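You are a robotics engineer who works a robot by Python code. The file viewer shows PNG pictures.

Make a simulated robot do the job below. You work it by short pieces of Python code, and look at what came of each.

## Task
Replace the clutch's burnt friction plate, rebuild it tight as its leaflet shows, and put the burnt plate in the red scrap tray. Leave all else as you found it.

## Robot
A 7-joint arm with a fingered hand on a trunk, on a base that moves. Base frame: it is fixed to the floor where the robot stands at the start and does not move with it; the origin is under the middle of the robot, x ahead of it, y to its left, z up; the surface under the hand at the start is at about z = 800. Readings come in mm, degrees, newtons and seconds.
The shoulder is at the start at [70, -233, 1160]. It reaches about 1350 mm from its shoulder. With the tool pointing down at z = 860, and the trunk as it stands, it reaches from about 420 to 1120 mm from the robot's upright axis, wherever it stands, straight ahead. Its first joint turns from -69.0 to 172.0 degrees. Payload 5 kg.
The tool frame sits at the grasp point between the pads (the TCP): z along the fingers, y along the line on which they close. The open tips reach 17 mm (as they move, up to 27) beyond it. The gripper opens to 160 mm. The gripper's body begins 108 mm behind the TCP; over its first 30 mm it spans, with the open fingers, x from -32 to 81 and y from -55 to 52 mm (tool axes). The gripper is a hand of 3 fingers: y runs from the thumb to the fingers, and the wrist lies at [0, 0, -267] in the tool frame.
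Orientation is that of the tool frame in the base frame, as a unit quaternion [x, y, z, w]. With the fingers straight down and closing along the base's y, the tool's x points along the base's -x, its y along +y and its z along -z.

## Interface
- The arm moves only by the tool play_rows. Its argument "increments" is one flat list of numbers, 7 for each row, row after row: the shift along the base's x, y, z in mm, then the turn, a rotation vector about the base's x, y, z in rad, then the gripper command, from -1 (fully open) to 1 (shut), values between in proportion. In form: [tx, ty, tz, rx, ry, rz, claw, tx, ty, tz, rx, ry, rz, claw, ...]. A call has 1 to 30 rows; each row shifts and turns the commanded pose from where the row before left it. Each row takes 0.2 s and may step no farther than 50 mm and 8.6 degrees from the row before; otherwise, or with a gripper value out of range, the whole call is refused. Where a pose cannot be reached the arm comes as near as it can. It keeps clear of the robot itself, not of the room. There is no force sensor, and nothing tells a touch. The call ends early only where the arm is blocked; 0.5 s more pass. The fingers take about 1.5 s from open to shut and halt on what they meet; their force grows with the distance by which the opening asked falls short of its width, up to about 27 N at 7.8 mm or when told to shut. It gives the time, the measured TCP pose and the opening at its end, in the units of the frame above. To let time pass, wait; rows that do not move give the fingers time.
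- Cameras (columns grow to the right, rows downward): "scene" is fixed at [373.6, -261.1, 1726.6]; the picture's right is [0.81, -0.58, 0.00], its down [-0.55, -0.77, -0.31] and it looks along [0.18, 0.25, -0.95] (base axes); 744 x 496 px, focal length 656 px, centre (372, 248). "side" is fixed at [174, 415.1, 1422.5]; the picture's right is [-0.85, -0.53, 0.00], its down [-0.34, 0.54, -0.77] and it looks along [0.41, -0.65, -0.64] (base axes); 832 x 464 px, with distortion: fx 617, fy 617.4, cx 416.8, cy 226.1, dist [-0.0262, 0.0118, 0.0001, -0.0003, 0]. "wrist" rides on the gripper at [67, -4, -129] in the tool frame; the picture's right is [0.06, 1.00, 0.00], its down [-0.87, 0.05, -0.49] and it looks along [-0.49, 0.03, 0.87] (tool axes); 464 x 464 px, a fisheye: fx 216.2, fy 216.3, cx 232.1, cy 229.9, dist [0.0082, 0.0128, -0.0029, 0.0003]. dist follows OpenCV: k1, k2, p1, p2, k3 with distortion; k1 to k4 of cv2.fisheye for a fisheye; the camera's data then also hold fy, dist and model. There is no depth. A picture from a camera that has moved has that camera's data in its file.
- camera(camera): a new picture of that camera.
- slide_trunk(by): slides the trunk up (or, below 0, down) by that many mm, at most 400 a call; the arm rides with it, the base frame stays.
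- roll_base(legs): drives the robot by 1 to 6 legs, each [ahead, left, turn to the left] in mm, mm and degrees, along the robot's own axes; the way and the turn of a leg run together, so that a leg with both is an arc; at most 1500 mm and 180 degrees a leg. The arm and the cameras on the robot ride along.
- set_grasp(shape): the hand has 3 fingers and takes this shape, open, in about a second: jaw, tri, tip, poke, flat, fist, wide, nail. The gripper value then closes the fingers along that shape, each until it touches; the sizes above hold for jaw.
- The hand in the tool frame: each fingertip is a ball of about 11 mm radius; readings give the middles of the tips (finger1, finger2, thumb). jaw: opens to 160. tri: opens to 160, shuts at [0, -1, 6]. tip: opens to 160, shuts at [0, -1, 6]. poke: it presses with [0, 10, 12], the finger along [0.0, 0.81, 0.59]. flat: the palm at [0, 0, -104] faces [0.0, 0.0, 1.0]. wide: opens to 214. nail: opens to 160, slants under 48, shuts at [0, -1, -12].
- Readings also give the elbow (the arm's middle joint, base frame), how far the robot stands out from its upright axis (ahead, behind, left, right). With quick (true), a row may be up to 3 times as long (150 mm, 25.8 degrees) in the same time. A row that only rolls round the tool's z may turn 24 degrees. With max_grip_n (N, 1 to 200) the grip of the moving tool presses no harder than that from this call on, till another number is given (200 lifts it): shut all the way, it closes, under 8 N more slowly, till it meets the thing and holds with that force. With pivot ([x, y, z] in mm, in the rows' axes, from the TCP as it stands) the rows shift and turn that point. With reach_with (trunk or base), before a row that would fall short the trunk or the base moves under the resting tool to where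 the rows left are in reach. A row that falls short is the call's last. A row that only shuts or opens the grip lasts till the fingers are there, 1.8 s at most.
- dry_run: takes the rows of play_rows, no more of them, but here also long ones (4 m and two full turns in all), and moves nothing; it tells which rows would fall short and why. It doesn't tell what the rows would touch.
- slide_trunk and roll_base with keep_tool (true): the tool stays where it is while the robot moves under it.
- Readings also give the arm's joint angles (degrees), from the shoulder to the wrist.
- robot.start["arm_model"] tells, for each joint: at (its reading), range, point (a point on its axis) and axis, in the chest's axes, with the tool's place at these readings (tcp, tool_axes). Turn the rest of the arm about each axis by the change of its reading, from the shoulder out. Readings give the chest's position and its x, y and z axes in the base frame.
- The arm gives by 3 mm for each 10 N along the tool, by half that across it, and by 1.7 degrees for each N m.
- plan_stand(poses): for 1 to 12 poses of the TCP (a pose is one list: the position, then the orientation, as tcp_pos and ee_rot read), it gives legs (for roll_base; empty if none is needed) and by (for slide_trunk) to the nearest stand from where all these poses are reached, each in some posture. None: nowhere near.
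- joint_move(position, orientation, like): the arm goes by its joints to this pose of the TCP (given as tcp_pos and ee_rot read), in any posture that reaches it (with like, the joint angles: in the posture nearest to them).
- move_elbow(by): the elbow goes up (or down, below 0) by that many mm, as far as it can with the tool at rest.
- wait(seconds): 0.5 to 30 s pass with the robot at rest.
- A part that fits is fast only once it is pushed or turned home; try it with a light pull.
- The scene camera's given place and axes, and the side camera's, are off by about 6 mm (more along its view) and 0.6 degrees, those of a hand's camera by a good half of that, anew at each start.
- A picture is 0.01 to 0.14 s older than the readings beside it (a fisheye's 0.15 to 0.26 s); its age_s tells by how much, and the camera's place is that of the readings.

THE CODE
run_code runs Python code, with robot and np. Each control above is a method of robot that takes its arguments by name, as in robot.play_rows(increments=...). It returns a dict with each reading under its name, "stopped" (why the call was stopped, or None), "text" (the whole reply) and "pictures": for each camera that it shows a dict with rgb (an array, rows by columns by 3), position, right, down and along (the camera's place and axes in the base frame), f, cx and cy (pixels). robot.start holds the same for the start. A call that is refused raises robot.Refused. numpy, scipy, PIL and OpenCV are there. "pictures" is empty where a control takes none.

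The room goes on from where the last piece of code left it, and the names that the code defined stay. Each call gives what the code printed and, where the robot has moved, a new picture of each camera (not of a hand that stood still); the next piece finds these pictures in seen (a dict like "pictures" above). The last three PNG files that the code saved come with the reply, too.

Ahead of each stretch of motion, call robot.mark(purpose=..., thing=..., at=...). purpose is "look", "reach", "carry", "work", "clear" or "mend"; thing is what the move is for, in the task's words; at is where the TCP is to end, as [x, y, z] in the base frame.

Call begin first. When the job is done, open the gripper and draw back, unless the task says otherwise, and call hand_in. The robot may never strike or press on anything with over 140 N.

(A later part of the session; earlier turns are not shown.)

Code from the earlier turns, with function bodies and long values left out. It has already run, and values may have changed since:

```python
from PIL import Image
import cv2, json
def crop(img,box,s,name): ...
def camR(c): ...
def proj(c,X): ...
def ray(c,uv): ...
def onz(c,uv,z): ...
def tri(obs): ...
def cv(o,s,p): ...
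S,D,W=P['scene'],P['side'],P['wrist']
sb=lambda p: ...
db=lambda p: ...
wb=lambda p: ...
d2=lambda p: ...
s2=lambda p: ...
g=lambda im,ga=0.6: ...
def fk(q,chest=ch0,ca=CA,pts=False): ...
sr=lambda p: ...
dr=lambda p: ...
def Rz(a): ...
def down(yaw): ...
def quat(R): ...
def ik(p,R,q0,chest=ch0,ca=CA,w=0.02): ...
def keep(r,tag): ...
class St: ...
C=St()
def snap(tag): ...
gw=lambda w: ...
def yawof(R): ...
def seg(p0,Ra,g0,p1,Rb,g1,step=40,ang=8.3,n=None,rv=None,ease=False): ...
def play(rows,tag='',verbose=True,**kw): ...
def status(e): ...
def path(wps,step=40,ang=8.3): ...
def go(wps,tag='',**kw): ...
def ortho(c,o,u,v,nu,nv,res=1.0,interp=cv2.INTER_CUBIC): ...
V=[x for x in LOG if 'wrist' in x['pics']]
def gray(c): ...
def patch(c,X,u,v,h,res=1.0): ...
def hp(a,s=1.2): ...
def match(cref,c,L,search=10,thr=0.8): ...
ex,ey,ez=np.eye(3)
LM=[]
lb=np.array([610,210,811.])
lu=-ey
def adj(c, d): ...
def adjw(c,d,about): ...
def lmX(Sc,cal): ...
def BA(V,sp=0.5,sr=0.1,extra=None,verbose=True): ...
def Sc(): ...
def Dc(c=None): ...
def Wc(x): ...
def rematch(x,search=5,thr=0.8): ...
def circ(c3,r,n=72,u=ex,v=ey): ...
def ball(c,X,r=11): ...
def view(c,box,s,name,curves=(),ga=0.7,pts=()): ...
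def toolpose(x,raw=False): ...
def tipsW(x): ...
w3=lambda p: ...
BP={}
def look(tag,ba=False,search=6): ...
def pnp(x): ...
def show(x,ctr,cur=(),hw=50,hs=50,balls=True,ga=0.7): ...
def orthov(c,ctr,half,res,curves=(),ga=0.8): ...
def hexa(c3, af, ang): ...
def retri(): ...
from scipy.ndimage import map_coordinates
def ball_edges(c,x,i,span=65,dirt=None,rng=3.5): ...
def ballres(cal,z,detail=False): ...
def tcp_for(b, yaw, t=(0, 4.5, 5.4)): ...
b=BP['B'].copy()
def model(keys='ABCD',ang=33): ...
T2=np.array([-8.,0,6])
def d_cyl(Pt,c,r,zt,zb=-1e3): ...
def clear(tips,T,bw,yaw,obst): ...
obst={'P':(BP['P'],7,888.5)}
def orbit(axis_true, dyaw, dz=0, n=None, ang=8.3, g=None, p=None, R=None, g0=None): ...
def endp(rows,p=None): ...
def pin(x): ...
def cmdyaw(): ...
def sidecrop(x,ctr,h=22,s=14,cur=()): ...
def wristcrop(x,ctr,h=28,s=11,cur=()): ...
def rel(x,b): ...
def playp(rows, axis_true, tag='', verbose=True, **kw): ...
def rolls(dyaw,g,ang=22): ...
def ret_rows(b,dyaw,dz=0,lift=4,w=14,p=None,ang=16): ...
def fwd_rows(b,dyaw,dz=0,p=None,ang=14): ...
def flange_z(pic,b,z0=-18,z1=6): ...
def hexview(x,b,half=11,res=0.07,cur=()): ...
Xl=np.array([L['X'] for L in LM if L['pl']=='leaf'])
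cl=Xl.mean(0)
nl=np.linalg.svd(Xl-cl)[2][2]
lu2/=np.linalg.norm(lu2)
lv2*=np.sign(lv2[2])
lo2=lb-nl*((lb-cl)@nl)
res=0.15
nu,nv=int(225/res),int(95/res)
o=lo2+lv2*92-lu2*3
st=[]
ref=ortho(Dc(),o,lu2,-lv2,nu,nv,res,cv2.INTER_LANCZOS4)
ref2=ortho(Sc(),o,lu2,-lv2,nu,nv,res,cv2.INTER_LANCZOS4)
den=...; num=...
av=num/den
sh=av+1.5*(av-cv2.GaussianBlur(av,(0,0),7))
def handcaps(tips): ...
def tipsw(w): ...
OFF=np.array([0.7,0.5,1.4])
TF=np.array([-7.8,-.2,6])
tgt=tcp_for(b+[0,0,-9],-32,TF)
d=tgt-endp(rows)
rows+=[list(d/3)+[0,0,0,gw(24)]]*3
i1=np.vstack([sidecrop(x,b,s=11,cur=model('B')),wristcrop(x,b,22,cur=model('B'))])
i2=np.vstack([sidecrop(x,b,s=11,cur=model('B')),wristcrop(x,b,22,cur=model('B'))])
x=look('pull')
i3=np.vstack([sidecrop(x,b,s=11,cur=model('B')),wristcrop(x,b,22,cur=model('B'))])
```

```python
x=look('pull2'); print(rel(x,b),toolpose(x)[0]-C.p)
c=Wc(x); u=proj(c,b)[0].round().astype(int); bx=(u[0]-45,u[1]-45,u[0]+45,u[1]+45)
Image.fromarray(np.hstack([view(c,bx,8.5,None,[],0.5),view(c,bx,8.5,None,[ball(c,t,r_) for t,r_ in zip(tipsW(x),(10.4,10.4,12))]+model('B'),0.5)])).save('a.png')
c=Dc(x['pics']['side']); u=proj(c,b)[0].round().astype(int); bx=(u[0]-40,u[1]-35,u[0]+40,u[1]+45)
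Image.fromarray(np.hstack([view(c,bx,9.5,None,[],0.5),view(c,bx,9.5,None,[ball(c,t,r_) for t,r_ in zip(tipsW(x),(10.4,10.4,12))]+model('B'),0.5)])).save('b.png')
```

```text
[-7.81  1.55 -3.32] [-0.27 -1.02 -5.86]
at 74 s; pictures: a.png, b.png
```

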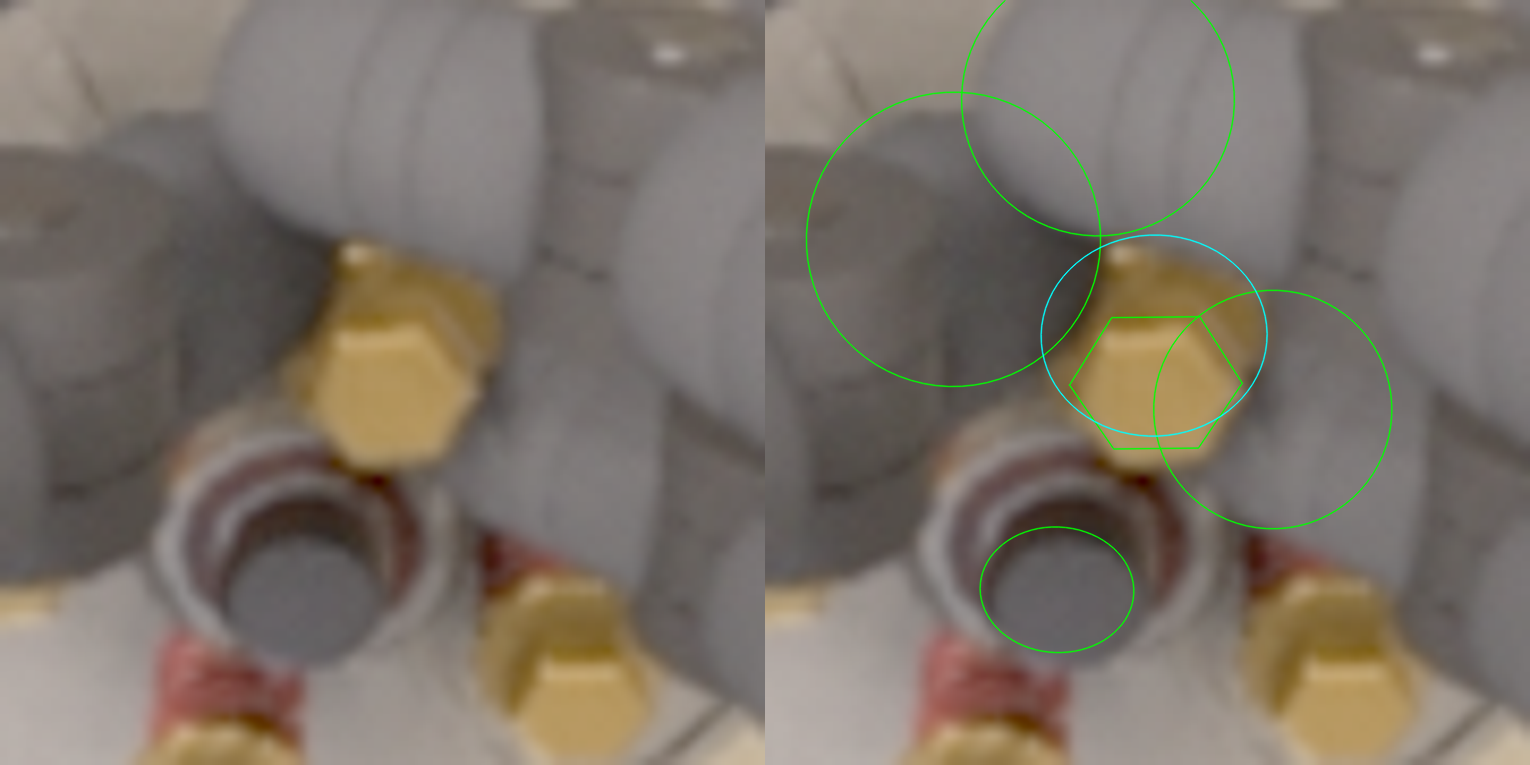

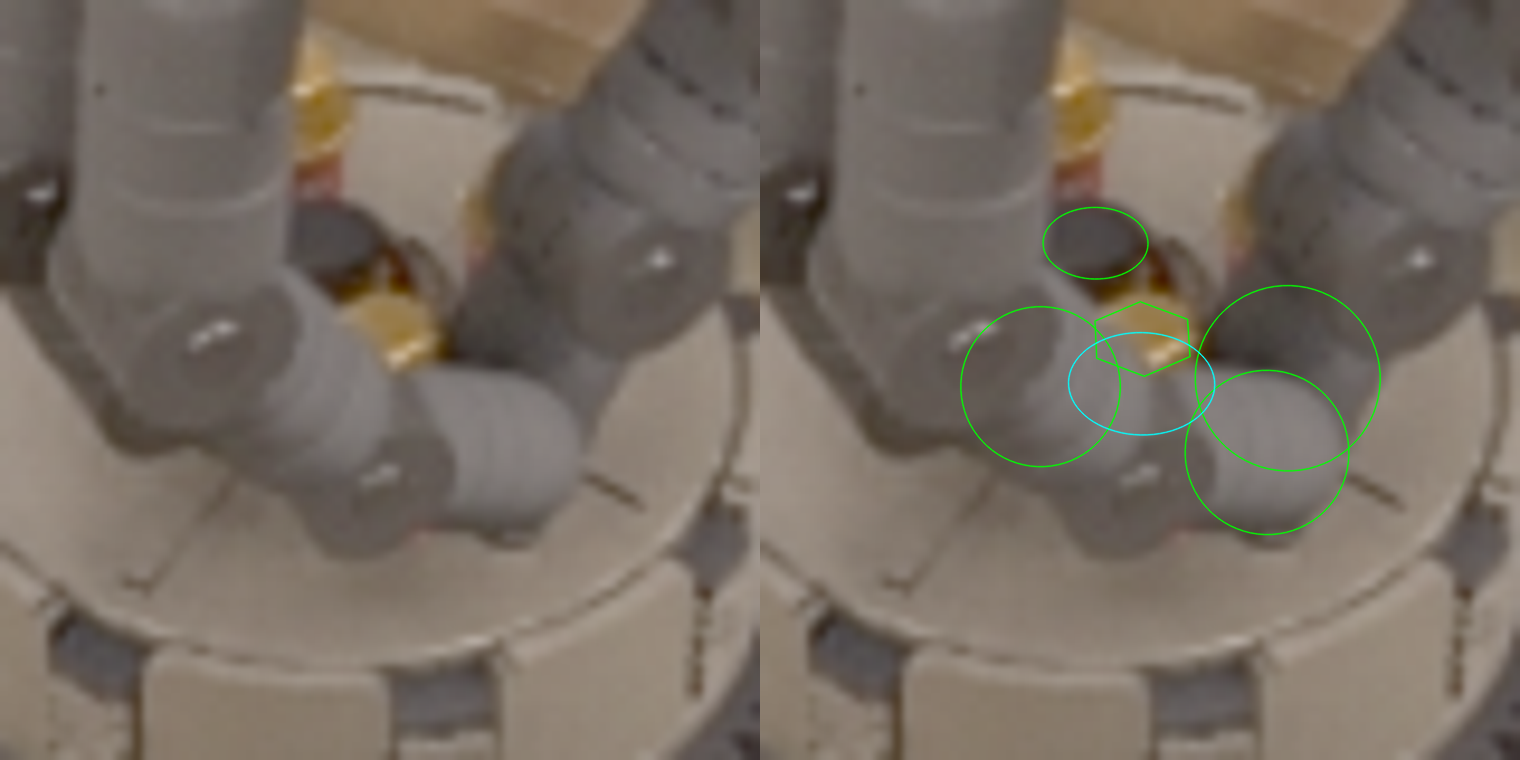

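```python
Ls=[('start',D)]+[(y['tag']+' %.0f'%yawof(y['R']),y['pics']['side']) for y in V if y['tag'] in('pre1b','pre2b','open')]
ims=[]; d=Dc(); u=proj(d,b)[0]
for n,p_ in Ls:
    im=view(Dc(p_),(424,259,448,293),11,None,[],0.6)
    for yy in range(0,374,44): cv2.line(im,(0,yy),(18,yy),(0,255,0),1); cv2.line(im,(246,yy),(263,yy),(0,255,0),1)
    cv2.putText(im,n,(20,14),0,0.5,(0,255,0),1); ims.append(im)
    col=p_['rgb'][259:293,434:438].astype(float).mean(1); yel=(col[:,1]-col[:,2])/col.sum(1)
    print(n.ljust(10),(yel[2:24]*100).round(0).astype(int))
while len(ims)%6: ims.append(ims[0]*0)
Image.fromarray(np.vstack([np.hstack(ims[i:i+6]) for i in range(0,len(ims),6)])).save('a.png')
```

```text
start      [ 3  4  8 14 16 16 20 21 22 23 20 20 29 29 26 26 26 17 19 21  5  6]
pre1b -57  [ 6  7  9 12 17 17 20 23 24 25 20 20 30 30 24 23 27 19 16 19  7  7]
pre2b -82  [ 4  5  6  8 12 16 18 20 22 23 20 21 30 30 26 28 31 18 17 19  6  5]
open -66   [ 5  5  6  9 12 16 20 22 23 24 21 23 31 30 26 27 30 18 18 21  6  6]
open -66   [ 5  6  7 10 14 17 20 22 23 24 20 24 33 30 27 29 28 17 18 23  8  6]
open -61   [ 5  5  7 11 14 18 21 23 24 25 20 26 31 28 25 28 26 18 18 16  5  6]
open -61   [ 5  6  7 11 13 18 22 23 24 24 19 28 32 27 25 31 25 18 19 17  7  6]
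open -61   [ 5  6  8 11 15 18 22 23 24 24 20 30 32 27 26 32 24 17 17 16  6  6]
open -26   [ 8  9 17 23 16 20 23 23 25 22 17 28 32 29 27 25 19 14  8  2  1  1]
open -52   [ 7  9 10 14 16 20 22 23 25 24 19 28 30 27 26 34 23 16 18 17  7  6]
open -32   [13 13 21 23 16 20 22 23 24 21 18 30 32 29 29 26 20 17 18  9  6  6]
at 74 s; pictures: a.png
```

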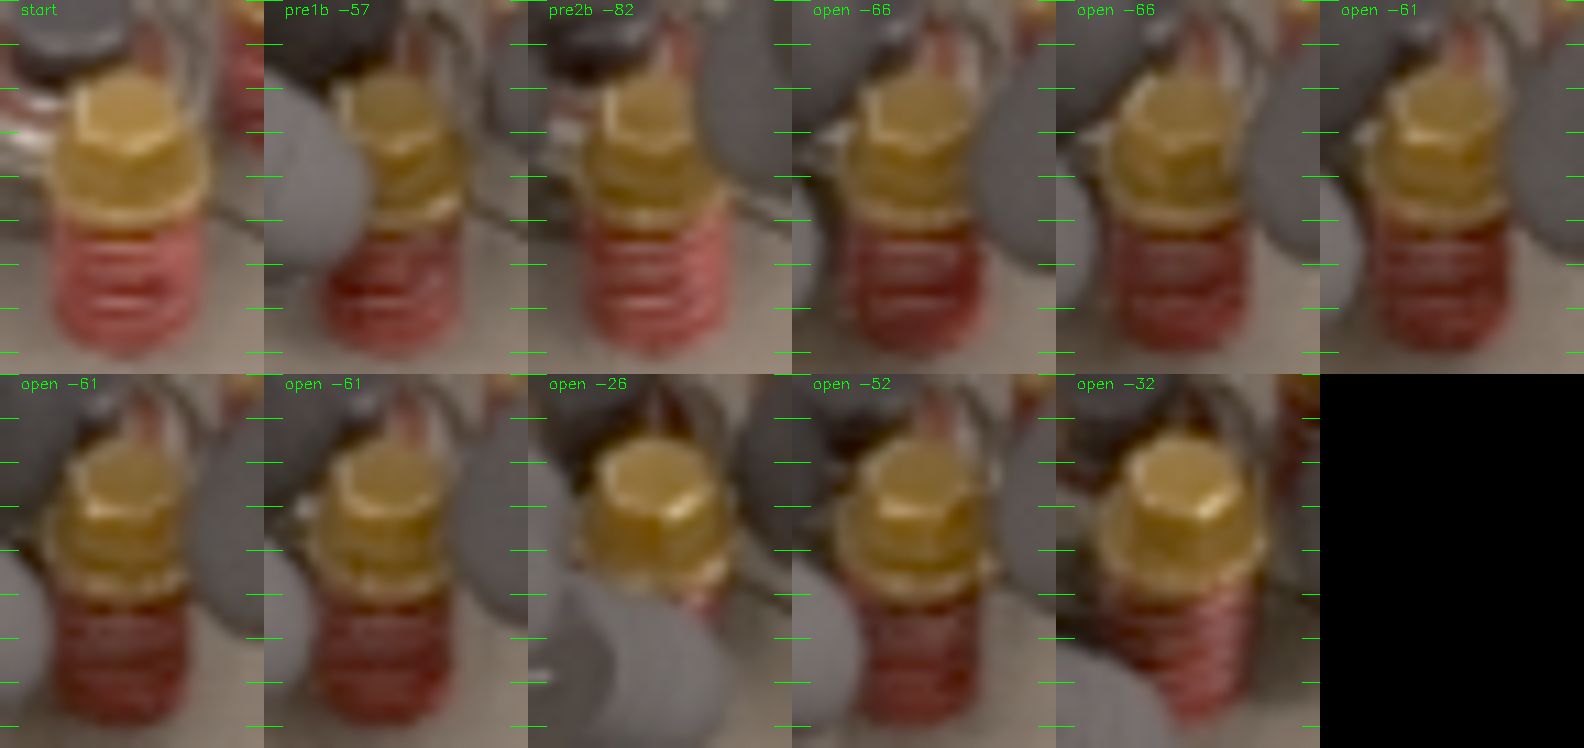

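```python
e=play([[0,0,-3.5,0,0,0,1]]*2,'ease')
tc=[(15,4,4),(-15,13.3,6),(0,-14.5,4.0)]
def rng(h,tips,tol=-0.3):
    ok=[y for y in range(-150,100,2) if clear(tips,T2,b+[0,0,h],y,obst)[1]>=tol]
    segs=[]; 
    for y in ok:
        if segs and y-segs[-1][1]==2: segs[-1][1]=y
        else: segs.append([y,y])
    return segs
for h in (0,0.7,1.5,2,2.5,3,4,5,6): print(h,'closed',rng(h,tc),'open',rng(h,tipsw(14)))
for h in (0.7,1.8):
    print(h,[(y,)+clear(tc,T2,b+[0,0,h],y,obst) for y in range(-95,-55,5)],[(y,)+clear(tc,T2,b+[0,0,h],y,obst) for y in range(10,65,5)])
```

```text
ease t 74.4 pos [444.6 -52.2 890.8] err [-0.66 -0.25 -1.2 ] rerr [0.03 0.11 0.31] yaw -31.7 w 3.2 
   tips [[14.9, -5.6, -0.5], [-15.8, 10.5, 5.9], [-0.2, -14.0, 3.2]] q [ 120.    24.2 -117.8  116.   -65.2   18.1  120.9]
0 closed [[-146, -126], [-72, 48]] open [[-58, 4]]
0.7 closed [[-148, -118], [-72, 54]] open [[-60, 6]]
1.5 closed [[-150, -108], [-72, 64]] open [[-64, 8]]
2 closed [[-150, -94], [-72, 64]] open [[-68, 10]]
2.5 closed [[-150, -94], [-72, 64]] open [[-114, -108], [-74, 12]]
3 closed [[-150, -94], [-72, 64]] open [[-114, -108], [-74, 14]]
4 closed [[-150, -94], [-72, 64]] open [[-116, -108], [-74, 20]]
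5 closed [[-150, -94], [-72, 64]] open [[-118, -108], [-74, 20]]
6 closed [[-150, 86]] open [[-120, 22]]
0.7 [(-95, 'n2:P', np.float64(-1.5)), (-90, 'n2:P', np.float64(-1.5)), (-85, 'n2:P', np.float64(-1.5)), (-80, 'n2:P', np.float64(-1.5)), (-75, 'n2:P', np.float64(-0.8)), (-70, 'n2:P', np.float64(0.3)), (-65, 'f2:Ah', np.float64(1.6)), (-60, 'f2:Ah', np.float64(2.1))] [(10, 'th:Dh', np.float64(3.4)), (15, 'nt:P', np.float64(2.7)), (20, 'nt:P', np.float64(1.4)), (25, 'nt:P', np.float64(0.6)), (30, 'nt:P', np.float64(0.6)), (35, 'nt:P', np.float64(0.6)), (40, 'nt:Dh', np.float64(0.4)), (45, 'nt:Df', np.float64(0.5)), (50, 'th:P', np.float64(0.2)), (55, 'th:P', np.float64(-0.3)), (60, 'th:P', np.float64(-0.6))]
1.8 [(-95, 'n2:P', np.float64(-0.4)), (-90, 'n2:P', np.float64(-0.8)), (-85, 'n2:P', np.float64(-1.4)), (-80, 'n2:P', np.float64(-1.4)), (-75, 'n2:P', np.float64(-0.8)), (-70, 'n2:P', np.float64(0.3)), (-65, 'n2:P', np.float64(1.8)), (-60, 'f2:Ah', np.float64(2.8))] [(10, 'th:Dh', np.float64(3.9)), (15, 'nt:P', np.float64(3.3)), (20, 'nt:P', np.float64(2.2)), (25, 'nt:P', np.float64(1.7)), (30, 'nt:P', np.float64(1.3)), (35, 'nt:Dh', np.float64(0.8)), (40, 'nt:Dh', np.float64(0.4)), (45, 'nt:Dh', np.float64(1.0)), (50, 'th:P', np.float64(1.2)), (55, 'th:P', np.float64(0.7)), (60, 'th:P', np.float64(0.4))]
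at 74 s; pictures: scene, wrist, side
```

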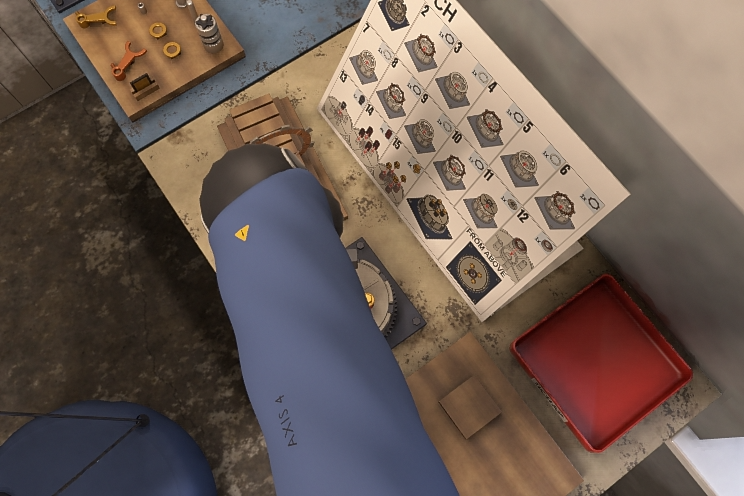

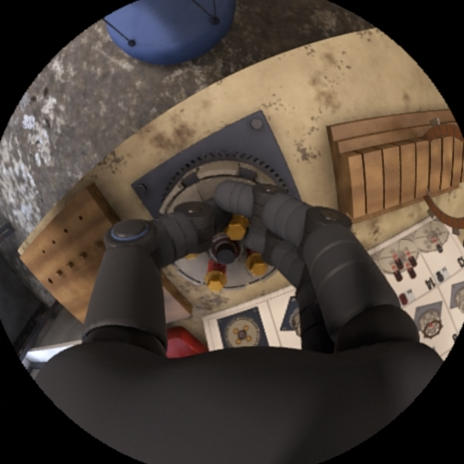

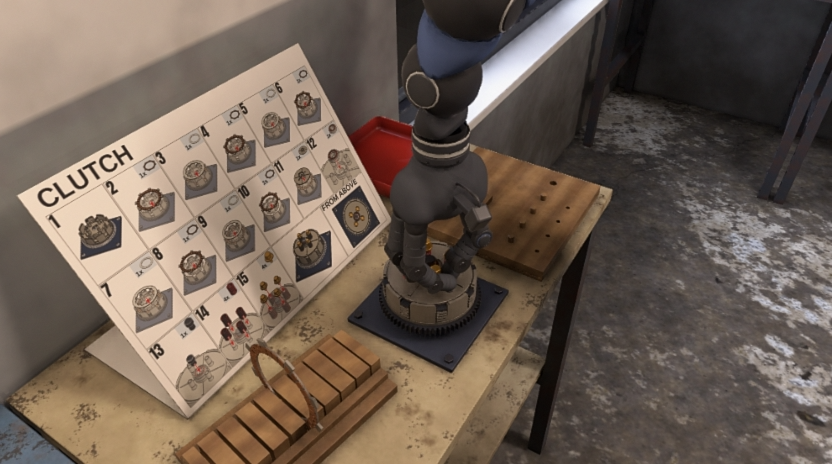

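```python
robot.mark(purpose='work',thing='clutch bolt',at=list(map(float,tcp_for(b+[0,0,1.6],-29,T2)+OFF)))
tgt=tcp_for(b+[0,0,1.6],-29,T2); d=tgt-C.p
rows=[[0,0,0,0,0,0,gw(22)],list(d*.6)+[0,0,np.radians(3),gw(22)],list(d*.4)+[0,0,0,gw(15)]]
e=play(rows,'open'); x=look('open'); print(rel(x,b),toolpose(x)[0]-C.p); hv=[hexview(x,b+[0,0,1.1])]
def fwd_rows(b,dyaw,dz=0,p=None,ang=11): return [[0,0,0,0,0,0,1]]*2+orbit(b,dyaw,dz,ang=ang,g=1,p=p)
def ret_rows(b,dyaw,dz=0,lift=6,w=13,p=None,ang=18):
    g_=gw(w); o=orbit(b,dyaw,0,ang=ang,g=g_,p=p)
    return [[0,0,0,0,0,0,g_],[0,0,lift,0,0,0,g_]]+o+[[0,0,dz-lift,0,0,0,g_]]
e=play(fwd_rows(b,87,0.2),'fwd',quick=True); x=look('fwd'); print(rel(x,b),toolpose(x)[0]-C.p); hv.append(hexview(x,b+[0,0,1.3]))
e=play(ret_rows(b,-68-cmdyaw()),'open',quick=True); x=look('open'); print(rel(x,b),toolpose(x)[0]-C.p); hv.append(hexview(x,b+[0,0,1.3]))
e=play(fwd_rows(b,63,0.15),'mid',quick=True); x=look('mid'); print(rel(x,b),toolpose(x)[0]-C.p); hv.append(hexview(x,b+[0,0,1.5]))
e=play(orbit(b,63,0.15,ang=11,g=1),'fwd',quick=True); x=look('fwd'); print(rel(x,b),toolpose(x)[0]-C.p); hv.append(hexview(x,b+[0,0,1.7]))
Image.fromarray(np.hstack(hv)).save('a.png')
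```

```text
open t 76.3 pos [445.5 -51.7 902.2] err [ 0.73  0.68 -0.4 ] rerr [0.06 0.22 0.29] yaw -28.7 w 18.0 
   tips [[15.3, 14.1, 4.7], [-14.2, 15.4, 5.1], [-0.7, -15.4, 1.6]] q [ 121.3   24.1 -118.1  115.9  -65.    19.3  118. ]
[-8.16 -0.8   6.57] [0.94 1.23 0.4 ]
fwd t 78.7 pos [448.2 -63.6 903.9] err [ 0.67 -0.56  1.1 ] rerr [-0.1  -0.06  0.15] yaw 58.2 w 9.0 
   tips [[14.7, 7.6, 3.5], [-14.4, 12.6, 4.3], [0.4, -12.4, 3.1]] q [ 126.7   22.4 -125.5  116.5  -57.8   21.4   31.7]
[-8.69  1.47  9.33] [ 1.45 -0.8   2.94]
open t 81.4 pos [446.8 -47.4 902.9] err [-1.97  1.44  0.1 ] rerr [ 0.25 -0.03  0.43] yaw -67.6 w 13.7 
   tips [[14.8, 17.3, 5.5], [-15.6, 15.7, 4.8], [0.3, -19.4, 5.1]] q [ 119.1   24.8 -115.   115.2  -68.    18.5  156.2]
[-8.78  0.38  7.84] [0.03 1.03 1.48]
mid t 83.7 pos [442.4 -53.9 904.6] err [-1.4   1.66  1.65] rerr [0.12 0.22 0.53] yaw -4.5 w 3.2 
   tips [[14.7, 6.4, 4.4], [-15.0, 13.4, 5.5], [0.2, -13.8, 5.5]] q [ 123.    23.8 -120.1  116.5  -62.9   20.    94.1]
[-8.83 -0.06  7.94] [-0.1   0.64  1.41]
fwd t 85.4 pos [447.3 -64.  904.9] err [-0.23 -0.96  1.8 ] rerr [ 0.16 -0.04  0.57] yaw 58.6 w 2.7 
   tips [[14.9, 1.3, 2.1], [-14.9, 9.4, 5.3], [-0.6, -11.0, 3.6]] q [ 126.5   22.7 -125.2  116.6  -58.1   21.2   31.2]
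[-9.54  1.11  9.02] [ 0.8  -1.42  2.28]
at 85 s; pictures: scene, wrist, side, a.png
```

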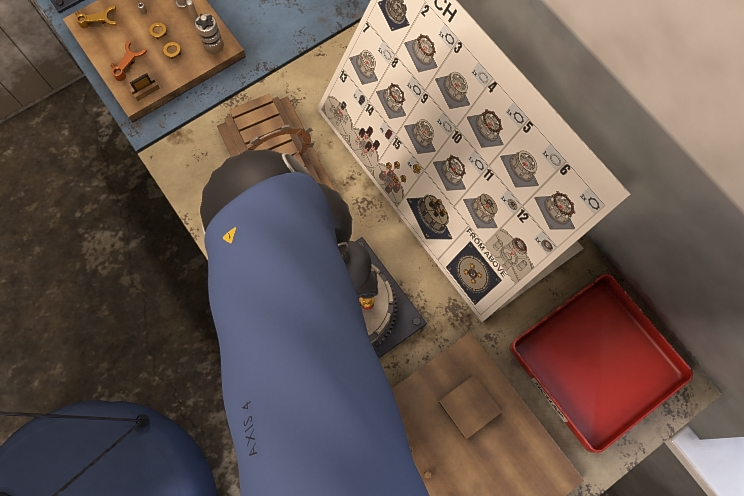

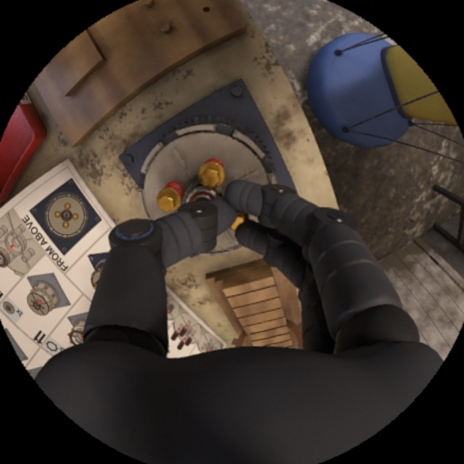

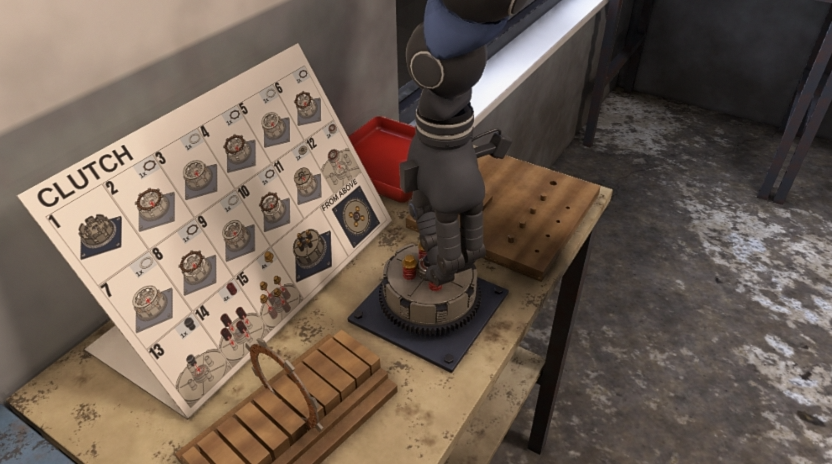

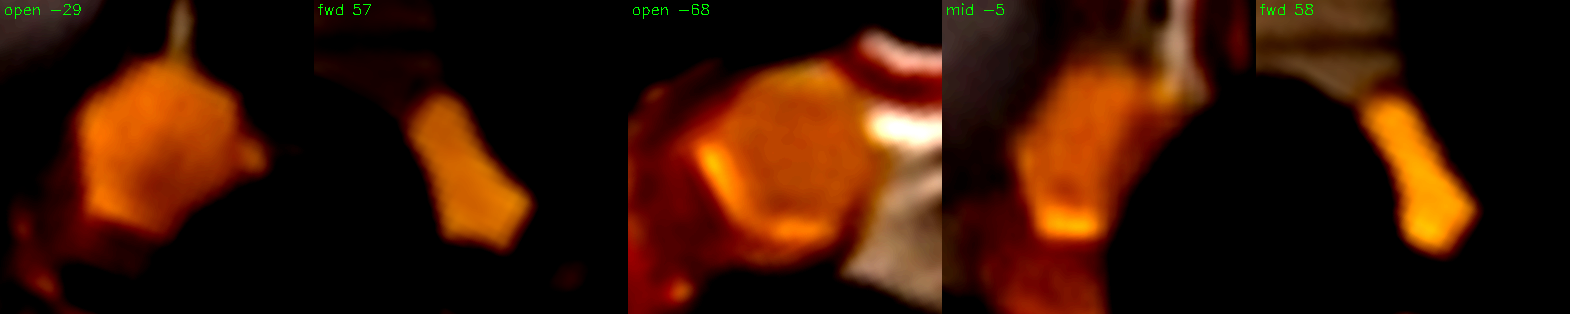

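```python
def rise(pref,p,b,half=(5,8),show=False):
    # vertical shift of the bolt between two side pictures, in mm
    d=Dc(); u=proj(d,b-[0,0,4.5])[0]; k=proj(d,b+[0,0,1])[0]-proj(d,b)[0]
    a,c_=np.meshgrid(np.arange(-half[0],half[0]+.1,.5),np.arange(-half[1],half[1]+.1,.5))
    def smp(p_,dz):
        im=p_['rgb'].astype(float); o=np.stack([map_coordinates(im[...,j],[u[1]+c_+k[1]*dz,u[0]+a+k[0]*dz],order=3) for j in range(3)],-1)
        o=np.stack([o[...,1],2*(o[...,1]-o[...,2])],-1).mean(1); o=o-o.mean(0); return (o/np.linalg.norm(o)).ravel()
    r0=smp(pref,0); zs=np.arange(-3,12,0.05); sc=[smp(p,z)@r0 for z in zs]; j=int(np.argmax(sc)); return round(zs[j],2),round(sc[j],2)
refB=[y for y in V if y['tag']=='pre2b'][0]['pics']['side']
print([(round(yawof(y['R'])),rise(refB,y['pics']['side'],b)) for y in V if y['tag']=='open'])
hv=[]
for i in range(3):
    e=play(ret_rows(b,-68-cmdyaw(),-0.3 if i==0 else 1.3),'open',quick=True); x=look('open'); print(rel(x,b),toolpose(x)[0]-C.p,rise(refB,x['pics']['side'],b)); hv.append(hexview(x,b+[0,0,1.8]))
    rows=fwd_rows(b,124,0.3,ang=8.3); rows[2][2]-=0.7; rows[3][2]-=0.6
    e=play(rows,'fwd'); x=look('fwd'); print(rel(x,b),toolpose(x)[0]-C.p); hv.append(hexview(x,b+[0,0,2]))
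Image.fromarray(np.vstack([np.hstack(hv[0::2]),np.hstack(hv[1::2])])).save('a.png')
```

```text
[(-66, (np.float64(0.55), np.float64(0.97))), (-66, (np.float64(0.75), np.float64(0.96))), (-61, (np.float64(0.95), np.float64(0.97))), (-61, (np.float64(1.05), np.float64(0.97))), (-61, (np.float64(1.2), np.float64(0.97))), (-26, (np.float64(1.65), np.float64(0.9))), (-52, (np.float64(1.2), np.float64(0.96))), (-32, (np.float64(1.6), np.float64(0.94))), (-29, (np.float64(2.2), np.float64(0.81))), (-68, (np.float64(1.9), np.float64(0.93)))]
open t 88.3 pos [447.2 -48.1 902.2] err [-1.57  0.74 -0.6 ] rerr [0.06 0.1  0.43] yaw -67.6 w 13.5 
   tips [[15.5, 16.7, 5.9], [-14.9, 16.5, 6.0], [0.3, -19.1, 4.5]] q [ 119.    24.7 -115.   115.2  -68.1   18.5  156.2]
[-8.9   1.03  7.53] [-0.59  0.91  1.17] (np.float64(2.25), np.float64(0.95))
fwd t 92.5 pos [446.7 -64.3 902.4] err [-0.6  -1.41  0.6 ] rerr [-0.2  -0.11  0.21] yaw 56.2 w 5.1 
   tips [[14.4, 6.8, 4.6], [-14.9, 16.5, 6.0], [0.3, -12.5, 4.4]] q [ 126.4   22.5 -125.2  116.6  -58.2   21.2   33.7]
[-9.19  1.28  7.3 ] [ 1.09 -1.18  1.92]
open t 95.6 pos [448.  -46.4 904.6] err [-0.77  2.44  1.5 ] rerr [0.16 0.03 0.33] yaw -67.7 w 13.6 
   tips [[15.5, 17.1, 7.0], [-15.0, 14.6, 5.6], [-0.2, -19.0, 3.6]] q [ 119.    24.7 -114.9  115.1  -68.1   18.5  156.1]
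[-8.6   0.02  8.49] [0.42 1.01 1.81] (np.float64(2.55), np.float64(0.93))
fwd t 99.7 pos [446.5 -61.7 904. ] err [-0.8   1.19  1.9 ] rerr [ 0.26  0.01 -0.05] yaw 55.9 w 4.6 
   tips [[14.6, 8.0, 4.8], [-14.6, 13.9, 6.3], [-0.2, -14.7, 3.5]] q [ 126.5   22.7 -125.2  116.7  -57.9   21.1   33.9]
[-8.77  0.59  8.49] [ 0.67 -0.47  2.74]
open t 102.8 pos [448.2 -48.3 903.8] err [-0.57  0.54  0.4 ] rerr [0.13 0.19 0.59] yaw -67.4 w 12.7 
   tips [[14.8, 16.7, 5.6], [-15.3, 14.9, 5.3], [0.0, -18.8, 4.5]] q [ 119.    24.7 -114.9  115.2  -68.1   18.5  155.9]
[-8.01  0.19  8.06] [0.44 0.4  1.06] (np.float64(2.8), np.float64(0.93))
fwd t 106.9 pos [447.9 -62.8 903.5] err [0.6  0.09 1.1 ] rerr [-0.2  -0.11  0.56] yaw 56.6 w 5.3 
   tips [[15.2, 7.9, 4.6], [-15.6, 15.5, 5.5], [-0.3, -12.3, 4.7]] q [ 126.7   22.4 -125.5  116.6  -58.    21.2   33.4]
[-9.07  1.6   7.8 ] [ 1.42 -1.26  1.82]
at 107 s; pictures: scene, wrist, side, a.png
```

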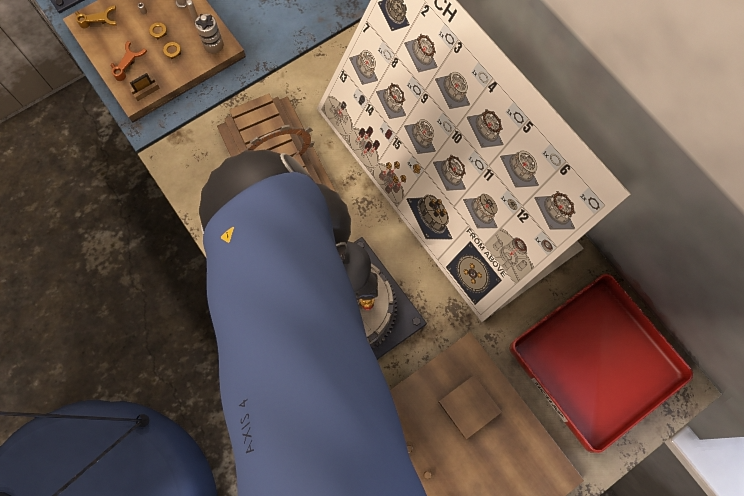

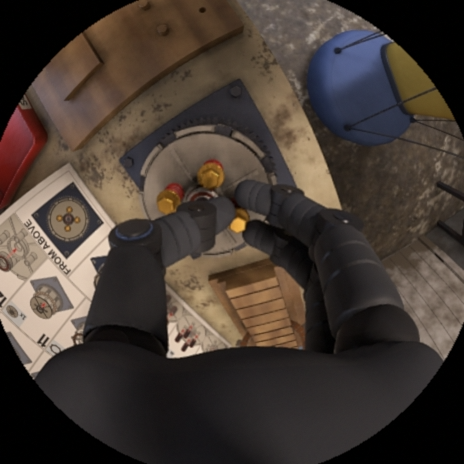

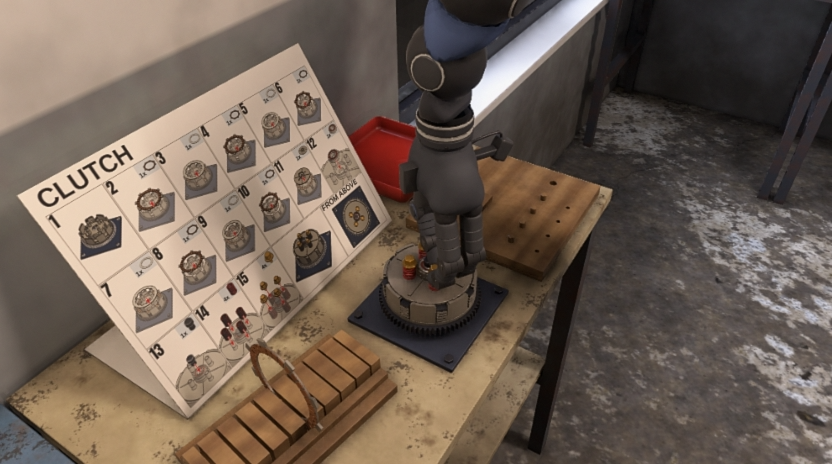

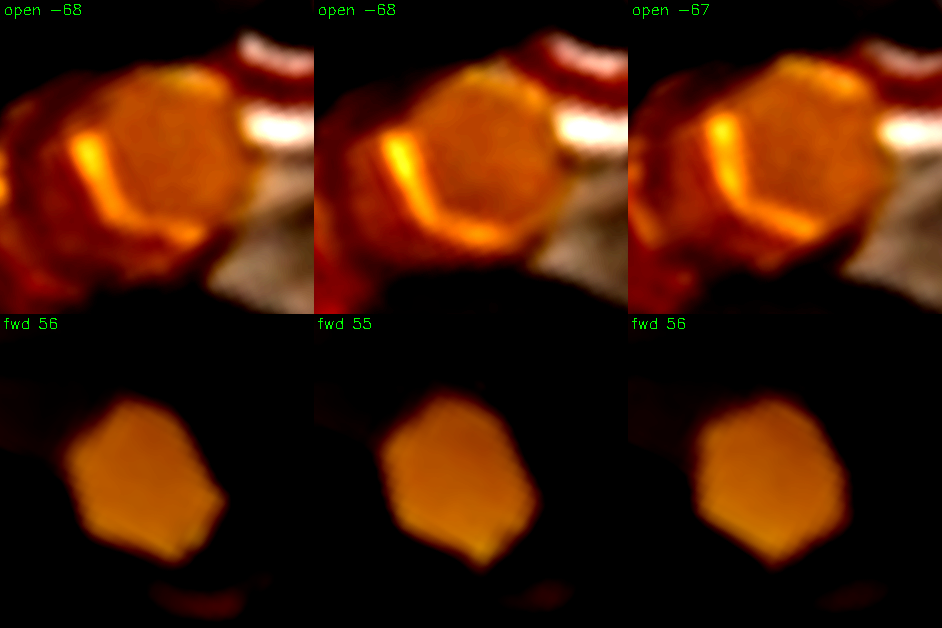

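```python
hv=[]; last=2.8
for i in range(4):
    e=play(ret_rows(b,-70-cmdyaw(),1.6 if i==0 else 0.9,lift=5),'open',quick=True); x=look('open'); rs=rise(refB,x['pics']['side'],b); print(rel(x,b),toolpose(x)[0]-C.p,rs); hv.append(hexview(x,b+[0,0,rs[0]-.3]))
    if rs[0]<last+0.08: break
    last=rs[0]
    rows=fwd_rows(b,128,0.3,ang=11); rows[2][2]-=0.8
    e=play(rows,'fwd',quick=True); x=look('fwd'); print(rel(x,b),toolpose(x)[0]-C.p); hv.append(hexview(x,b+[0,0,rs[0]]))
if len(hv)%2: hv.append(hv[0]*0)
Image.fromarray(np.vstack([np.hstack(hv[0::2]),np.hstack(hv[1::2])])).save('a.png')
xo=[y for y in V if y['tag']=='open'][-1]; Image.fromarray(sidecrop(xo,b,s=18,cur=model('B'))).save('b.png')
```

```text
open t 110.5 pos [447.7 -47.6 903.7] err [-1.33  1.14 -0.3 ] rerr [0.16 0.03 0.62] yaw -69.4 w 14.6 
   tips [[15.3, 16.2, 5.6], [-15.2, 16.2, 4.8], [-0.4, -18.3, 3.7]] q [ 118.9   24.8 -114.8  115.1  -68.1   18.5  157.8]
[-8.81  0.83  7.84] [-0.4  0.9  0.3] (np.float64(3.35), np.float64(0.96))
fwd t 113.9 pos [448.1 -62.3 903.3] err [ 0.57  0.74 -0.2 ] rerr [-0.04 -0.16  0.41] yaw 58.4 w 6.7 
   tips [[15.9, 8.5, 5.2], [-14.8, 14.6, 5.7], [0.5, -12.6, 3.9]] q [ 126.7   22.3 -125.6  116.6  -57.7   21.2   31.5]
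[-9.54  1.44  8.28] [ 1.02 -1.54  1.16]
open t 117.3 pos [449.4 -48.9 904.2] err [ 0.37 -0.16 -0.2 ] rerr [0.13 0.19 0.52] yaw -69.5 w 13.5 
   tips [[14.8, 17.2, 5.6], [-14.8, 14.6, 5.7], [0.1, -18.1, 4.2]] q [ 119.1   24.7 -114.8  115.   -68.3   18.8  158. ]
[-8.64  0.21  8.27] [0.25 0.98 0.3 ] (np.float64(3.85), np.float64(0.93))
fwd t 120.7 pos [447.  -62.7 904.8] err [-0.53  0.34  0.9 ] rerr [0.1  0.06 0.31] yaw 58.3 w 5.8 
   tips [[14.8, 6.9, 4.7], [-14.8, 14.6, 5.7], [0.1, -14.1, 3.3]] q [ 126.6   22.5 -125.5  116.6  -57.8   21.4   31.5]
[-6.69 -0.76  8.36] [0.76 1.98 0.85]
open t 124.1 pos [448.1 -48.5 904.5] err [-0.93  0.24 -0.3 ] rerr [0.04 0.25 0.36] yaw -69.6 w 14.3 
   tips [[15.1, 17.2, 5.9], [-15.1, 16.3, 6.0], [0.0, -19.1, 4.8]] q [ 118.9   24.8 -114.7  115.1  -68.4   18.6  158.1]
[-8.    0.85  9.68] [-0.18  0.15  1.29] (np.float64(4.0), np.float64(0.94))
fwd t 127.6 pos [447.7 -61.7 904.1] err [ 0.17  1.34 -0.2 ] rerr [ 0.31 -0.09  0.31] yaw 58.3 w 7.4 
   tips [[14.7, 7.6, 5.0], [-15.3, 13.9, 6.2], [0.1, -14.6, 4.2]] q [ 126.6   22.5 -125.7  116.6  -57.3   21.2   31.6]
[-8.1   0.97  8.37] [ 1.38 -0.12  0.42]
open t 130.7 pos [448.8 -49.5 904.2] err [-0.23 -0.76 -1.  ] rerr [-0.09  0.07  0.62] yaw -69.4 w 13.8 
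   tips [[15.1, 16.7, 6.0], [-15.2, 14.6, 4.6], [0.8, -17.5, 4.8]] q [ 119.1   24.9 -114.8  115.   -68.4   18.8  157.6]
[-6.17  1.17  8.78] [ 0.19 -1.66 -0.  ] (np.float64(4.15), np.float64(0.95))
fwd t 133.9 pos [447.5 -62.3 905. ] err [-0.03  0.74  0.3 ] rerr [ 0.41 -0.03  0.82] yaw 58.8 w 6.4 
   tips [[15.0, 7.3, 4.7], [-14.9, 14.1, 5.6], [-0.2, -14.7, 4.3]] q [ 126.8   22.7 -125.6  116.6  -57.5   21.4   31.1]
[-9.77  1.16  9.44] [ 0.75 -1.69  1.07]
at 134 s; pictures: scene, wrist, side, a.png, b.png
```

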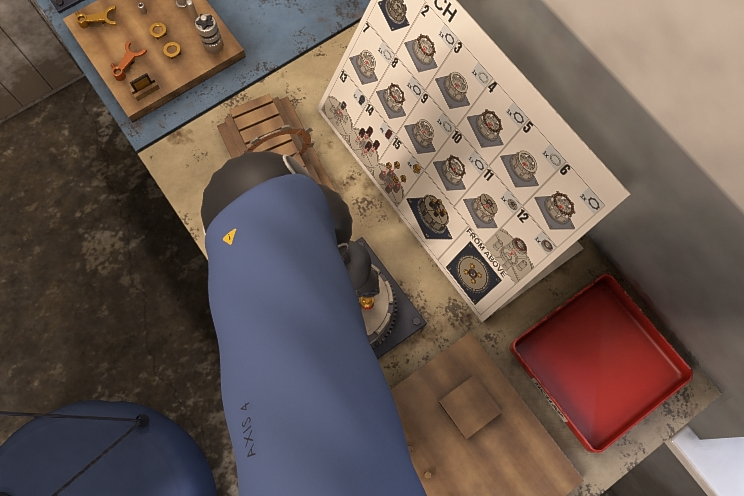

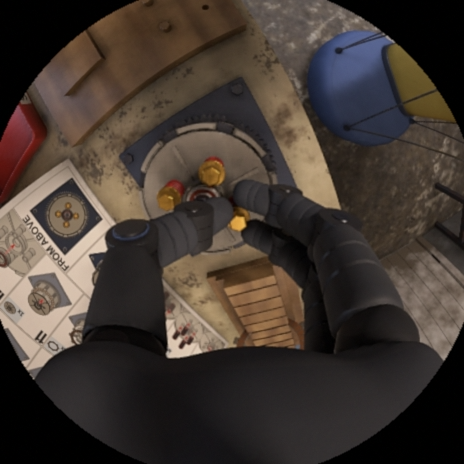

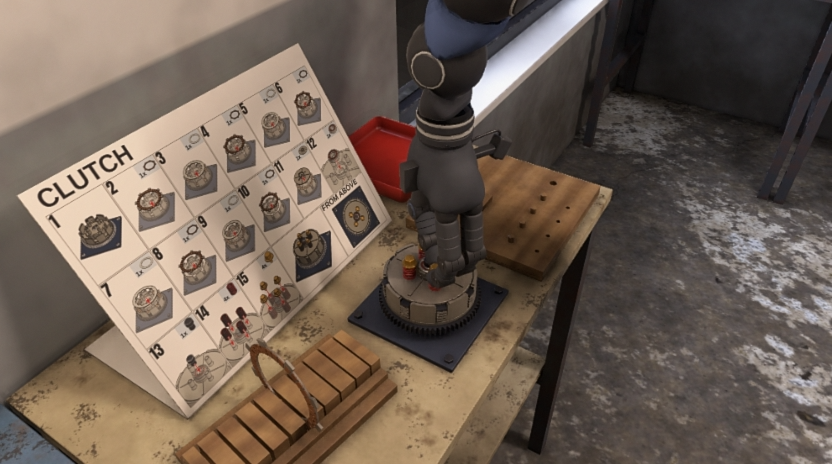

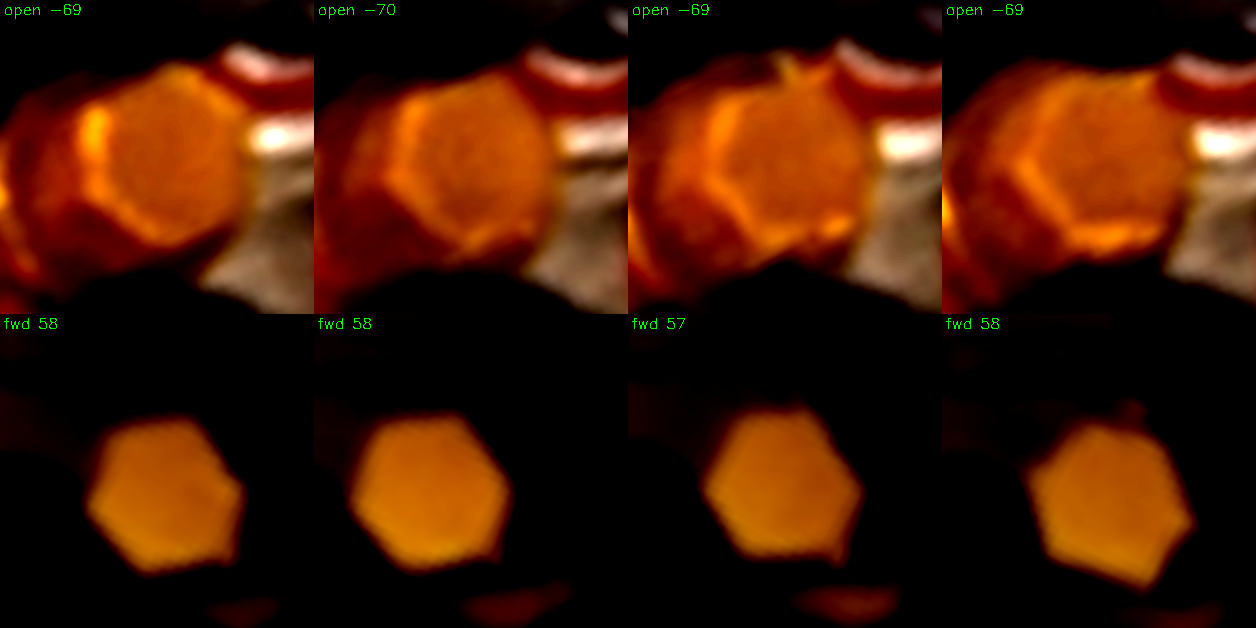

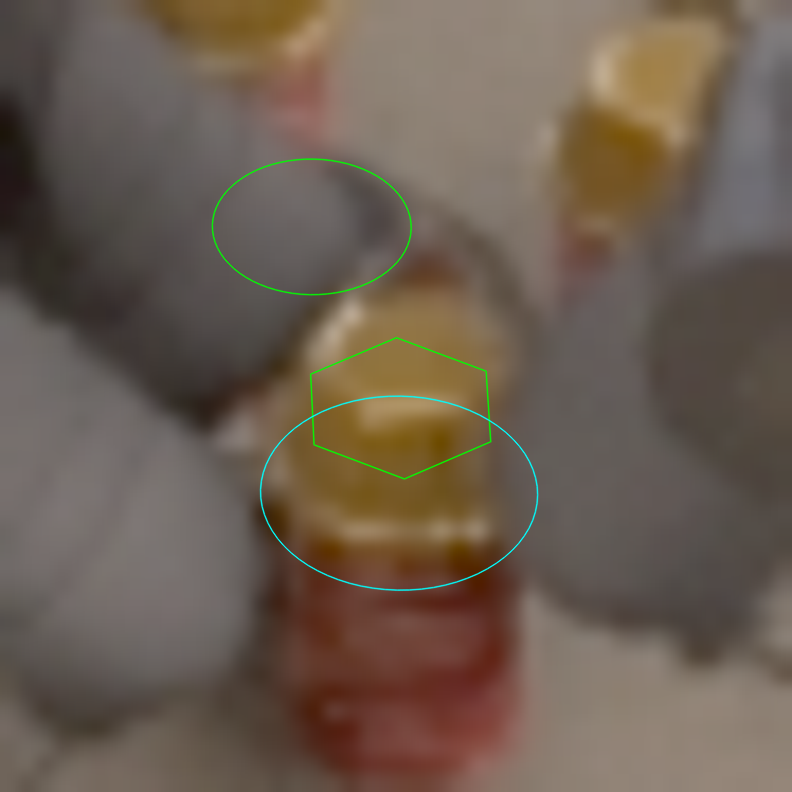

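```python
hv=[]; last=4.15
for i in range(4):
    e=play(ret_rows(b,-70-cmdyaw(),1.7 if i==0 else 0.9,lift=4),'open',quick=True); x=look('open'); rs=rise(refB,x['pics']['side'],b); print(rel(x,b),toolpose(x)[0]-C.p,rs); hv.append(hexview(x,b+[0,0,rs[0]-.3]))
    if rs[0]<last+0.08 or rs[0]>last+1: break
    last=rs[0]
    rows=fwd_rows(b,130,0.3,ang=11); rows[2][2]-=0.8
    e=play(rows,'fwd',quick=True); x=look('fwd'); print(rel(x,b),toolpose(x)[0]-C.p); hv.append(hexview(x,b+[0,0,rs[0]]))
if len(hv)%2: hv.append(hv[0]*0)
Image.fromarray(np.vstack([np.hstack(hv[0::2]),np.hstack(hv[1::2])])).save('a.png')
xo=[y for y in V if y['tag']=='open'][-1]; Image.fromarray(np.hstack([sidecrop(xo,b,s=16,cur=model('B')),wristcrop(xo,b,22,16,cur=model('B'))])).save('b.png')
```

```text
open t 137.0 pos [449.4 -49.4 904.8] err [ 0.37 -0.66 -1.6 ] rerr [-0.12  0.23  0.62] yaw -69.4 w 12.4 
   tips [[15.3, 16.1, 6.4], [-15.1, 14.4, 5.8], [-0.2, -18.8, 5.4]] q [ 119.    24.7 -114.8  114.9  -68.4   18.8  157.6]
[-6.67  0.46  9.34] [ 0.7  -0.95 -0.65] (np.float64(4.15), np.float64(0.93))
at 137 s; pictures: scene, wrist, side, a.png, b.png
```

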